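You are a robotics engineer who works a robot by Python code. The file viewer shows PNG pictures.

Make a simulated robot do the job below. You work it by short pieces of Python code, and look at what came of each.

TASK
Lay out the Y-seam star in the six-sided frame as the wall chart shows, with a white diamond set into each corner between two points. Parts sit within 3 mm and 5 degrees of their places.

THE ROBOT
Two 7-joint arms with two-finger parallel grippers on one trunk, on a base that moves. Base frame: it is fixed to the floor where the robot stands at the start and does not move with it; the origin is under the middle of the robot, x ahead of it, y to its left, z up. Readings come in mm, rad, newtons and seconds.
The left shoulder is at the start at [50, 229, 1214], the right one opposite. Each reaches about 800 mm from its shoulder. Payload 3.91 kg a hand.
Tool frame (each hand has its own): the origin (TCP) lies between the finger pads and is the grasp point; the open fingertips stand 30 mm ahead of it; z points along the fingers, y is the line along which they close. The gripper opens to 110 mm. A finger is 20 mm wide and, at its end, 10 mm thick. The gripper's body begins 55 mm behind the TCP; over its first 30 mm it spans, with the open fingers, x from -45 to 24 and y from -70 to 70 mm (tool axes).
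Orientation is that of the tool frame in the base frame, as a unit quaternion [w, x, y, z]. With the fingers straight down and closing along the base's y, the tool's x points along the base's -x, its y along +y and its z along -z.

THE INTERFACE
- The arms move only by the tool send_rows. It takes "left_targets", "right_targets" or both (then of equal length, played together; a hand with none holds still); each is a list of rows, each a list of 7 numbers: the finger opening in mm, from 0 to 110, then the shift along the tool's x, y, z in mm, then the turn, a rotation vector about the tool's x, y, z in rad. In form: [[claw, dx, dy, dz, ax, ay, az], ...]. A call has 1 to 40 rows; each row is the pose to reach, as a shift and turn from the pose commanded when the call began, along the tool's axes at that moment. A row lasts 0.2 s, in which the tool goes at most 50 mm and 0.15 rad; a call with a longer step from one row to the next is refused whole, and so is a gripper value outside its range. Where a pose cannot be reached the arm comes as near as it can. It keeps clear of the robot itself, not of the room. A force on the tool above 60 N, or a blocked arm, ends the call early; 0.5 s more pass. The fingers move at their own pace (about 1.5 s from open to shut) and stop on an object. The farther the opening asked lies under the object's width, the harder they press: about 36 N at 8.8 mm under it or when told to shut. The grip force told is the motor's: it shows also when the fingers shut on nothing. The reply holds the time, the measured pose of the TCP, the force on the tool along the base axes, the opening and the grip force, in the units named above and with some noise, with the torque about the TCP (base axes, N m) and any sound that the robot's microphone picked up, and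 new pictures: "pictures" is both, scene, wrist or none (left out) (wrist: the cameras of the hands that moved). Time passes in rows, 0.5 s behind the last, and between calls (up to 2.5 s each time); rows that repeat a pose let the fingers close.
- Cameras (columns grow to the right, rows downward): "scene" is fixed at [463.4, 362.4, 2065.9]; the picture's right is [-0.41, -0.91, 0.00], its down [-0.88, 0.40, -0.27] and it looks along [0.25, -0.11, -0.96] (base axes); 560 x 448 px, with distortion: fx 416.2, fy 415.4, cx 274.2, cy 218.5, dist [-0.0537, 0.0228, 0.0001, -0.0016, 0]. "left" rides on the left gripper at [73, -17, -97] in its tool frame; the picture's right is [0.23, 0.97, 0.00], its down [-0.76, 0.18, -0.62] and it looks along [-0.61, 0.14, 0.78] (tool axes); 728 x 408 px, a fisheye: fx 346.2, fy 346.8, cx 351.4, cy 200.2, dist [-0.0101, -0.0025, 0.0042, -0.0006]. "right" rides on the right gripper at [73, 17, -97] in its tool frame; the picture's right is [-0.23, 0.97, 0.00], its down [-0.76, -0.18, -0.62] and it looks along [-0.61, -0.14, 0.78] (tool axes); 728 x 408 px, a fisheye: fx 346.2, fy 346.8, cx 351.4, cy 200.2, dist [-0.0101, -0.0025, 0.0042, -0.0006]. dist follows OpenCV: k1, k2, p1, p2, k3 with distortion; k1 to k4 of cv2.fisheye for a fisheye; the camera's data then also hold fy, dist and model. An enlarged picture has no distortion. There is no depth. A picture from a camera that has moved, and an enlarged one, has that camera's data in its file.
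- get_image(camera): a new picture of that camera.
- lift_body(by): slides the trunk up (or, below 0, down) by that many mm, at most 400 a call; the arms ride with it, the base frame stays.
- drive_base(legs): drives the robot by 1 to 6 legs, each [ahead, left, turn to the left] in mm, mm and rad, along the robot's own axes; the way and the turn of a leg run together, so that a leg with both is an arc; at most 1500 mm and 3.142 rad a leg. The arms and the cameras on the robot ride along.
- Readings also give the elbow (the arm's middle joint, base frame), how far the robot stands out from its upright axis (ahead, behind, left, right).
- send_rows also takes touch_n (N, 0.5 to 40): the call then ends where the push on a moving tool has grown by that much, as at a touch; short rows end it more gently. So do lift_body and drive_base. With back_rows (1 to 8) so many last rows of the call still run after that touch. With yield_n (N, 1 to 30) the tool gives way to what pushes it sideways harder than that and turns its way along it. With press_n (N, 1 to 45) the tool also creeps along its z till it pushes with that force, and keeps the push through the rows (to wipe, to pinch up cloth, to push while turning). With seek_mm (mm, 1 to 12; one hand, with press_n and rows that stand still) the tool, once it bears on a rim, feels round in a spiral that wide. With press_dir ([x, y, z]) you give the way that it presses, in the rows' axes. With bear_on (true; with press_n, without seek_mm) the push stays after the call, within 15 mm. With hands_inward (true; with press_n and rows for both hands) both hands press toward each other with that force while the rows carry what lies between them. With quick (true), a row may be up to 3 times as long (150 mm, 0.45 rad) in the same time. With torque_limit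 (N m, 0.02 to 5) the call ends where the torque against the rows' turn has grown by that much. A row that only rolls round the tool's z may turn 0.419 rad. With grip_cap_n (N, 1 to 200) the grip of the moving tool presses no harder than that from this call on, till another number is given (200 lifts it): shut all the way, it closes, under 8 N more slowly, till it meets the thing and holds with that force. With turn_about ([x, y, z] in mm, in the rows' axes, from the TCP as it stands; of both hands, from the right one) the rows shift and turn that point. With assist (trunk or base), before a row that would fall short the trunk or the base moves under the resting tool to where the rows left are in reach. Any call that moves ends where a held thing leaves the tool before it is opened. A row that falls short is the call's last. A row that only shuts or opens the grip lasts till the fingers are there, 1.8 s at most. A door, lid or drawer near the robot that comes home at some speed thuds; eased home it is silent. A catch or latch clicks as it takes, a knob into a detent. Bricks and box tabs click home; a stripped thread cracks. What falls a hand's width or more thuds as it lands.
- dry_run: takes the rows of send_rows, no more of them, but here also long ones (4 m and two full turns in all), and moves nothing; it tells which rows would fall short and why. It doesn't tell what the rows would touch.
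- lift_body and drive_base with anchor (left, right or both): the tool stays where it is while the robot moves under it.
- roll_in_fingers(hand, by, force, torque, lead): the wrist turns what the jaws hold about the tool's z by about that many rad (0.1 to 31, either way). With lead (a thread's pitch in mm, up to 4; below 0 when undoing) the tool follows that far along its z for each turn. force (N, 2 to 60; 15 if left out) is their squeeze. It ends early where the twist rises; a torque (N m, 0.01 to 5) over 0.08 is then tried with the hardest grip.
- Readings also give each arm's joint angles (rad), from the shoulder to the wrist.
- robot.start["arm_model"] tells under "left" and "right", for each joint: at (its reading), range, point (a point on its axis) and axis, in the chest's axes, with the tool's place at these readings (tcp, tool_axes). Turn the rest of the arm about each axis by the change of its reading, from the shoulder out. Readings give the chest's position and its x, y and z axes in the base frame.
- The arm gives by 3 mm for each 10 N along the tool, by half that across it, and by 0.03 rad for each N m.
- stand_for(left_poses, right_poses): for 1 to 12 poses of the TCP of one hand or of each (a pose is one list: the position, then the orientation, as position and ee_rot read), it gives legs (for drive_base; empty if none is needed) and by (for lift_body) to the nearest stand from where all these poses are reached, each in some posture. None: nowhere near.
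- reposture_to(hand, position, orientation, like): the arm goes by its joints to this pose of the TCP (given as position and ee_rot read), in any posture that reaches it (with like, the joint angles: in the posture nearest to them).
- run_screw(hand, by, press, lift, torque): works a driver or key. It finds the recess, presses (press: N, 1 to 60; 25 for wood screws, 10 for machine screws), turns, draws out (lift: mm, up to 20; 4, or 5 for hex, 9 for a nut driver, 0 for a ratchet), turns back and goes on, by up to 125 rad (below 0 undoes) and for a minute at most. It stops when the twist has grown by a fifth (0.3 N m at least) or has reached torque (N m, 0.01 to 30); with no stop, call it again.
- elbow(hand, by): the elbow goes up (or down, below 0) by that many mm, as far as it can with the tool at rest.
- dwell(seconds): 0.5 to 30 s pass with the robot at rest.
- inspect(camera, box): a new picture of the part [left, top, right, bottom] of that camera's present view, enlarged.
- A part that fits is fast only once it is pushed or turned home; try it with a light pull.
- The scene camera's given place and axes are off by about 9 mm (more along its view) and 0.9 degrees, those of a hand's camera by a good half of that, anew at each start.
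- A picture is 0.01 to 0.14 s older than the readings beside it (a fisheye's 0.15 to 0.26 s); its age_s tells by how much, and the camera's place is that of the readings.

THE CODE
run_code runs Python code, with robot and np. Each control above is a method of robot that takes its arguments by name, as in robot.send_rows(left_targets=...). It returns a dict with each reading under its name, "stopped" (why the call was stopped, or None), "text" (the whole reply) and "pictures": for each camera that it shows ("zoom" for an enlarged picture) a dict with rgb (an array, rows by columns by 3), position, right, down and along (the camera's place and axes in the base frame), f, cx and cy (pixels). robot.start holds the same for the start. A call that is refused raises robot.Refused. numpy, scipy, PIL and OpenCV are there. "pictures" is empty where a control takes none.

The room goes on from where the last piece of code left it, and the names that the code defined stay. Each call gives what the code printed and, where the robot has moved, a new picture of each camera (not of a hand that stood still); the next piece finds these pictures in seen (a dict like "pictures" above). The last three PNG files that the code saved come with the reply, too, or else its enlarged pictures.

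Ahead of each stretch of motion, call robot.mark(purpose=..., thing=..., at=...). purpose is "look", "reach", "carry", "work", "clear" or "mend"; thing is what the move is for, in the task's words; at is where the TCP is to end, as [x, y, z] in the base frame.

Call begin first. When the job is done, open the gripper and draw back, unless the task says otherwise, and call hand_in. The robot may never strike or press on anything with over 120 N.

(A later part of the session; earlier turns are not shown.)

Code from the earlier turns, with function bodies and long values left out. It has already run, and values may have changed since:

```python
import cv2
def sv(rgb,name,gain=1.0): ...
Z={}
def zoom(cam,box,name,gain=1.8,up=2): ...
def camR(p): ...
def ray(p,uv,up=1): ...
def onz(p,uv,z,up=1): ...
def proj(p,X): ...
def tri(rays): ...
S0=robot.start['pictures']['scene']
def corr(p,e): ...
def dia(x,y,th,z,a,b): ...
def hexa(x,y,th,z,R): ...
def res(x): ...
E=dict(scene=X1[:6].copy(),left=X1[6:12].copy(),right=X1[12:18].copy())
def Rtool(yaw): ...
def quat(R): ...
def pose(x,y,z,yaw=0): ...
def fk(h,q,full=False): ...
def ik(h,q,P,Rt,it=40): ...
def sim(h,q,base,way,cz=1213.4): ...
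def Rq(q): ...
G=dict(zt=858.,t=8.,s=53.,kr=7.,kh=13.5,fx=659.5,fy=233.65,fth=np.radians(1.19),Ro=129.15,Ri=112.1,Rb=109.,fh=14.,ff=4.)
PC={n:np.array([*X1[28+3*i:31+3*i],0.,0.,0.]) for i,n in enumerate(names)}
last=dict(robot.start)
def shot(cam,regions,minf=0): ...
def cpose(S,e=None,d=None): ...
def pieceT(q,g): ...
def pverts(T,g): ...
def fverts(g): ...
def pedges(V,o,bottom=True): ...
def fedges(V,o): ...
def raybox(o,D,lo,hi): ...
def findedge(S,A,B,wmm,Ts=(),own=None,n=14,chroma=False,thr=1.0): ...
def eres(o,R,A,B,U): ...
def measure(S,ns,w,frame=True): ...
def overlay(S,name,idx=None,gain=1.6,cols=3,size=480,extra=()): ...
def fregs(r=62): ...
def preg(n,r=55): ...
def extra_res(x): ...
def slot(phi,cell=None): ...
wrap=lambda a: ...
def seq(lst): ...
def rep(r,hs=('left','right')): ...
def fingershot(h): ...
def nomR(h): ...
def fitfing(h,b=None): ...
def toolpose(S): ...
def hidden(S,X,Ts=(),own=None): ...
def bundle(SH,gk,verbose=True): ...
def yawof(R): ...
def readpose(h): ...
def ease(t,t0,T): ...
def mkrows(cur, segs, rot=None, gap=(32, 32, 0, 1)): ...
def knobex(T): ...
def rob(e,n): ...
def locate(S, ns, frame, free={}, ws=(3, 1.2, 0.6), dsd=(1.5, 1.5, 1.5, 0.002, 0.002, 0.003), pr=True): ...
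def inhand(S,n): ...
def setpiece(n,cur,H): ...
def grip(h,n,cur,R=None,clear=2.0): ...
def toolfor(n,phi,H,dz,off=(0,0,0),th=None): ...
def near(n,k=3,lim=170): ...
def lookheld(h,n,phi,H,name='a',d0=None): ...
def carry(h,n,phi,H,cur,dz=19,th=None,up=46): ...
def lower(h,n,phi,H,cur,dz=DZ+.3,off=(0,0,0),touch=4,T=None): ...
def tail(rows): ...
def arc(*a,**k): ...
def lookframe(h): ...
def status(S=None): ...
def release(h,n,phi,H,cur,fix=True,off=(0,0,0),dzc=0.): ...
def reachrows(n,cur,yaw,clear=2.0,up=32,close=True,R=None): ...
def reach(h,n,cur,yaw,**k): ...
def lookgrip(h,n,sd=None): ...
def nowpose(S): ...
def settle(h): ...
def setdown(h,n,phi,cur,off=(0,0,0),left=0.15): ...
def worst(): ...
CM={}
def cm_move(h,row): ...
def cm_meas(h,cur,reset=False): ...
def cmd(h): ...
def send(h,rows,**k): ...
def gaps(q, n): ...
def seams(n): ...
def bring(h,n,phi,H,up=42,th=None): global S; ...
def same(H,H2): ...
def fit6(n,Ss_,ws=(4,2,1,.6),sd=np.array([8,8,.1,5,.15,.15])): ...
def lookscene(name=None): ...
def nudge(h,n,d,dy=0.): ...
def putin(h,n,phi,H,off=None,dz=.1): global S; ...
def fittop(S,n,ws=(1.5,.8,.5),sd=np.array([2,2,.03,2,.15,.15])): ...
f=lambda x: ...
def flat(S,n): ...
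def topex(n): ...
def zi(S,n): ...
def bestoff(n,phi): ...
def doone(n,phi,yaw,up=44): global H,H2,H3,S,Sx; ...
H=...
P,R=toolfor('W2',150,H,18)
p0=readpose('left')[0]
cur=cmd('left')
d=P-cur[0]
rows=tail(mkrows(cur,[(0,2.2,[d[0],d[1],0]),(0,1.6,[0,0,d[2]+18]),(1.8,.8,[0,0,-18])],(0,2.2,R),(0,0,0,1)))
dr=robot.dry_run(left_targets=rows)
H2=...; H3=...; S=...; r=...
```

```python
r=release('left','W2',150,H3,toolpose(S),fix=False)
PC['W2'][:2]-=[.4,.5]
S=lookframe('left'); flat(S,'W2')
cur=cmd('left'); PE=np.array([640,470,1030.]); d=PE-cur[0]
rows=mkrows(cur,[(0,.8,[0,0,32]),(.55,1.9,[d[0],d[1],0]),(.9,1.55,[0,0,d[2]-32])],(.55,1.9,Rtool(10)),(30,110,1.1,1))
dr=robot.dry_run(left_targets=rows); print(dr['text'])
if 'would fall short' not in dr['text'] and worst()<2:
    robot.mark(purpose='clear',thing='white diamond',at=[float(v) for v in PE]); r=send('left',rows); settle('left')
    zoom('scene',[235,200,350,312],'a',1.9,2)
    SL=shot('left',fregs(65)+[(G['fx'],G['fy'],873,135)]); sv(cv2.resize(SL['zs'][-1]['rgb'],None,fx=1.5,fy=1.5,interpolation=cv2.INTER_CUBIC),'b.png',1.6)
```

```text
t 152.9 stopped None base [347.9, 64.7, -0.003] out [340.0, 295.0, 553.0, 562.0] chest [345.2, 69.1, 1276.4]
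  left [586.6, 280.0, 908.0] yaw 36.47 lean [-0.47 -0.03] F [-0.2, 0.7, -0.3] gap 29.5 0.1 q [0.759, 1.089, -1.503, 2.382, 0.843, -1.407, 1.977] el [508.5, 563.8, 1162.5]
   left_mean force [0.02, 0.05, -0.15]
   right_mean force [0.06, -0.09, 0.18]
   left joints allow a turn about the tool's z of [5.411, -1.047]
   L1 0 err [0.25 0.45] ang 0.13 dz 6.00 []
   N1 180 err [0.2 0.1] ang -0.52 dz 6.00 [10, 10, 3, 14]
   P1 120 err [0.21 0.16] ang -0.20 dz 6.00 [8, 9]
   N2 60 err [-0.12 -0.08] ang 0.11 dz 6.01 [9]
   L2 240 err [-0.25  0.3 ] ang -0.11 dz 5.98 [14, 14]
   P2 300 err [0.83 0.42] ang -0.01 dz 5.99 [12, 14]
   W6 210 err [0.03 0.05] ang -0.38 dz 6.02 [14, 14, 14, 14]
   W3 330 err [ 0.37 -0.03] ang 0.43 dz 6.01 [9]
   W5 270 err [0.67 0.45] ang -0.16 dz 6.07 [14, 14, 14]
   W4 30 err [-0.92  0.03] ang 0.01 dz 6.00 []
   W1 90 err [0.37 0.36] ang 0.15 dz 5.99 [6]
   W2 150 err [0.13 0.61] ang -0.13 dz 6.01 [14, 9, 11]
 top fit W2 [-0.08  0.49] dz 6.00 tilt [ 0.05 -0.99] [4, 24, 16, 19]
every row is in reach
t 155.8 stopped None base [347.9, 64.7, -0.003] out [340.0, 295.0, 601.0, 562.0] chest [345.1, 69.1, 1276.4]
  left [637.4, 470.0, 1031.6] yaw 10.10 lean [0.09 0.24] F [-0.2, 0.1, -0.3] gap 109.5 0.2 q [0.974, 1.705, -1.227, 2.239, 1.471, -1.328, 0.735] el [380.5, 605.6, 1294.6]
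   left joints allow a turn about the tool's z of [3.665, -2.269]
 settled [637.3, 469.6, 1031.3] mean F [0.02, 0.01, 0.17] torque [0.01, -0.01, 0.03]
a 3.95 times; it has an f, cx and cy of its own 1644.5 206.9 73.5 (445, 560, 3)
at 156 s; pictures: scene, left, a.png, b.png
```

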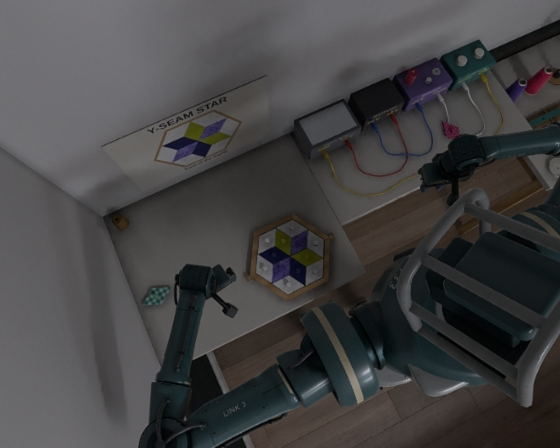

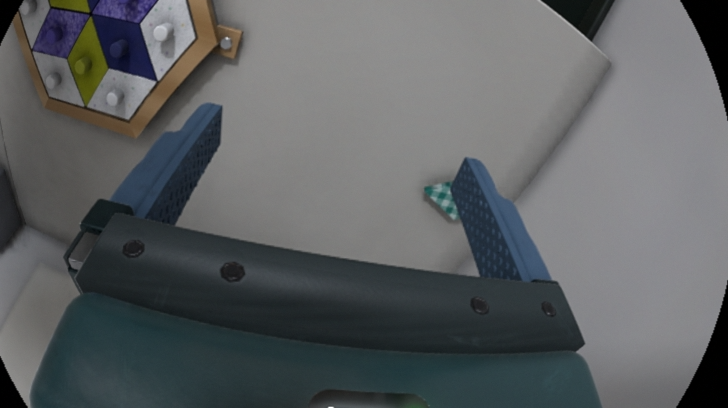

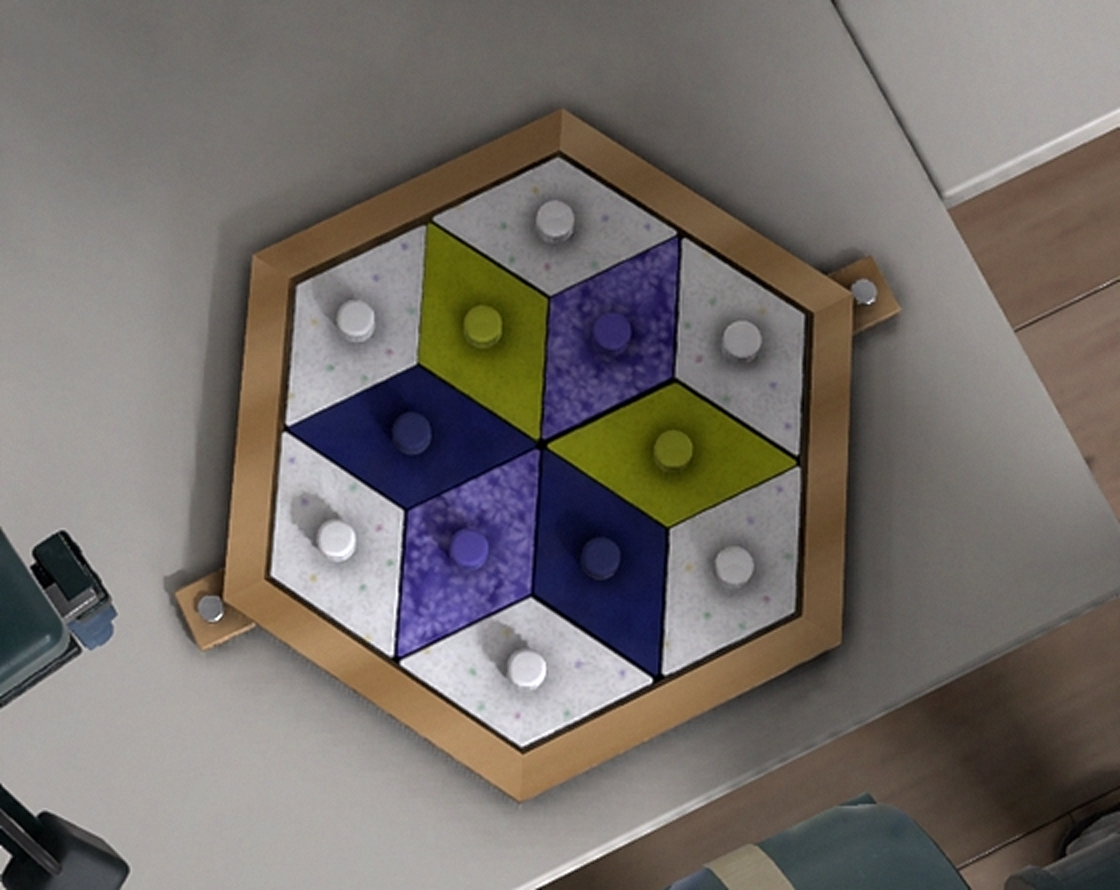

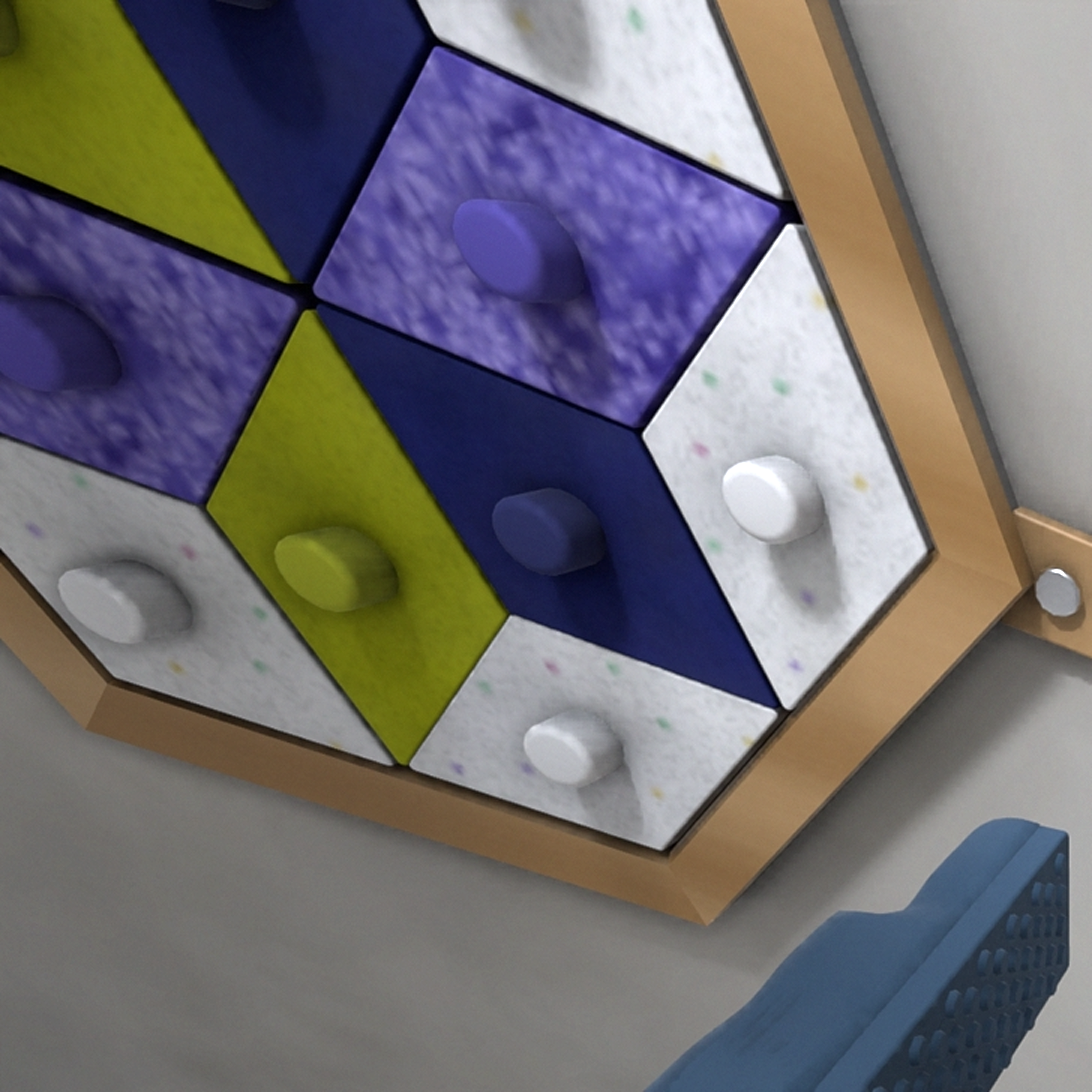

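```python
Sx=lookscene()
hx=np.array([[300+280*np.cos(a),300-280*np.sin(a)] for a in np.radians([180,240,300,0,60,120])],np.float32)
Hc,_=cv2.findHomography((np.array([(52,710),(425,788),(890,578),(1082,258),(755,115),(184,361)],np.float32)+.5)/2-.5,hx)
pa=corr(Z['a'],E['scene']); Hf,_=cv2.findHomography(proj(pa,fverts(G)[:6]).astype(np.float32),hx)
sv(np.hstack([cv2.warpPerspective(Z['c']['rgb'],Hc,(600,600)),cv2.warpPerspective(pa['rgb'],Hf,(600,600))]),'cmp.png',1.9)
zoom('scene',[400,45,520,150],'q',1.8,1.5)
now=robot.get_image(camera='scene')['pictures']['scene']['rgb']; sv(np.hstack([S0['rgb'],now]),'r.png',1.8)
```

```text
L1 0 err [0.22 0.41] ang 0.24 dz 6.00 [14, 14, 14]
   N1 180 err [ 0.38 -0.  ] ang -0.58 dz 6.01 [4, 14, 14]
   P1 120 err [0.04 0.23] ang -0.27 dz 6.00 [14, 14, 14]
   N2 60 err [-0.14 -0.01] ang 0.14 dz 6.01 [14, 14, 13, 14]
   L2 240 err [-0.26  0.35] ang -0.05 dz 5.98 [13, 14, 14]
   P2 300 err [1.38 0.42] ang -0.27 dz 6.00 [14, 14, 9, 14]
   W6 210 err [ 0.06 -0.04] ang -0.34 dz 6.02 [14, 14, 14, 14]
   W3 330 err [0.3  0.09] ang 0.44 dz 6.01 [6, 14, 14]
   W5 270 err [0.56 0.44] ang -0.30 dz 6.07 [14, 8, 14, 14]
   W4 30 err [-0.99 -0.01] ang 0.01 dz 6.00 [14, 14]
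   W1 90 err [0.44 0.33] ang 0.18 dz 5.99 [14, 14, 14, 14]
   W2 150 err [0.09 0.63] ang -0.15 dz 6.00 [14, 14, 14, 14]
q 4.08 times; it has an f, cx and cy of its own 1698.6 -493.8 727.3 (445, 560, 3)
at 156 s; pictures: cmp.png, q.png, r.png
```

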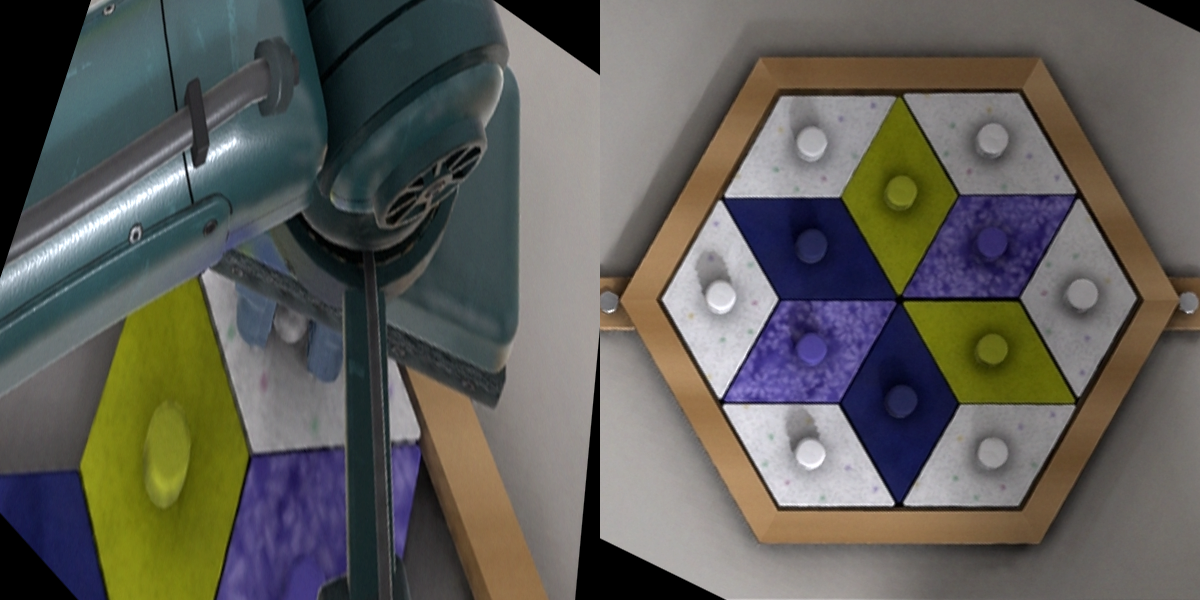

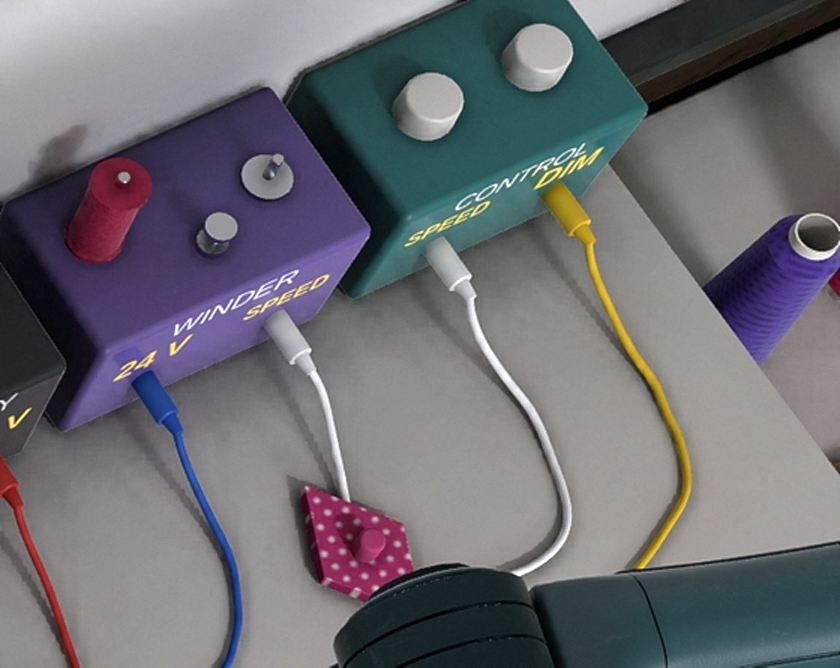

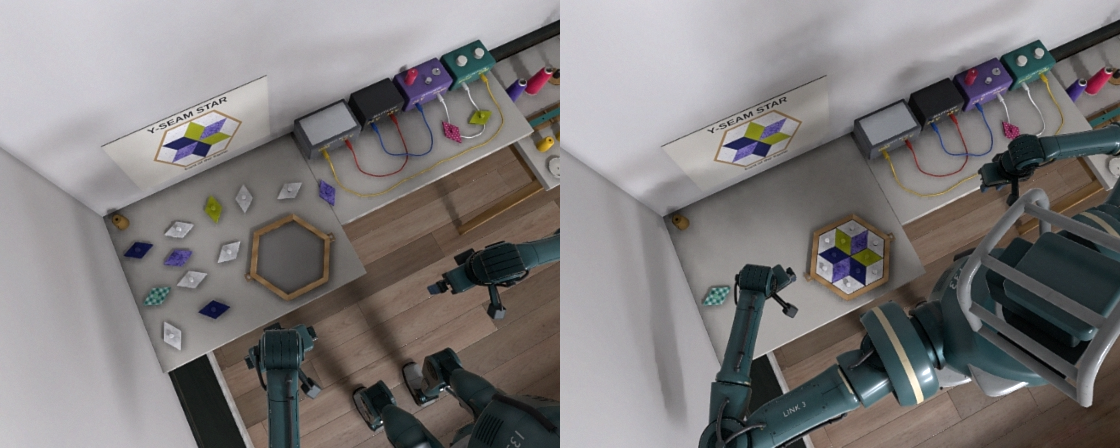

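Request:
hand_in()

```text
Handed in.
```

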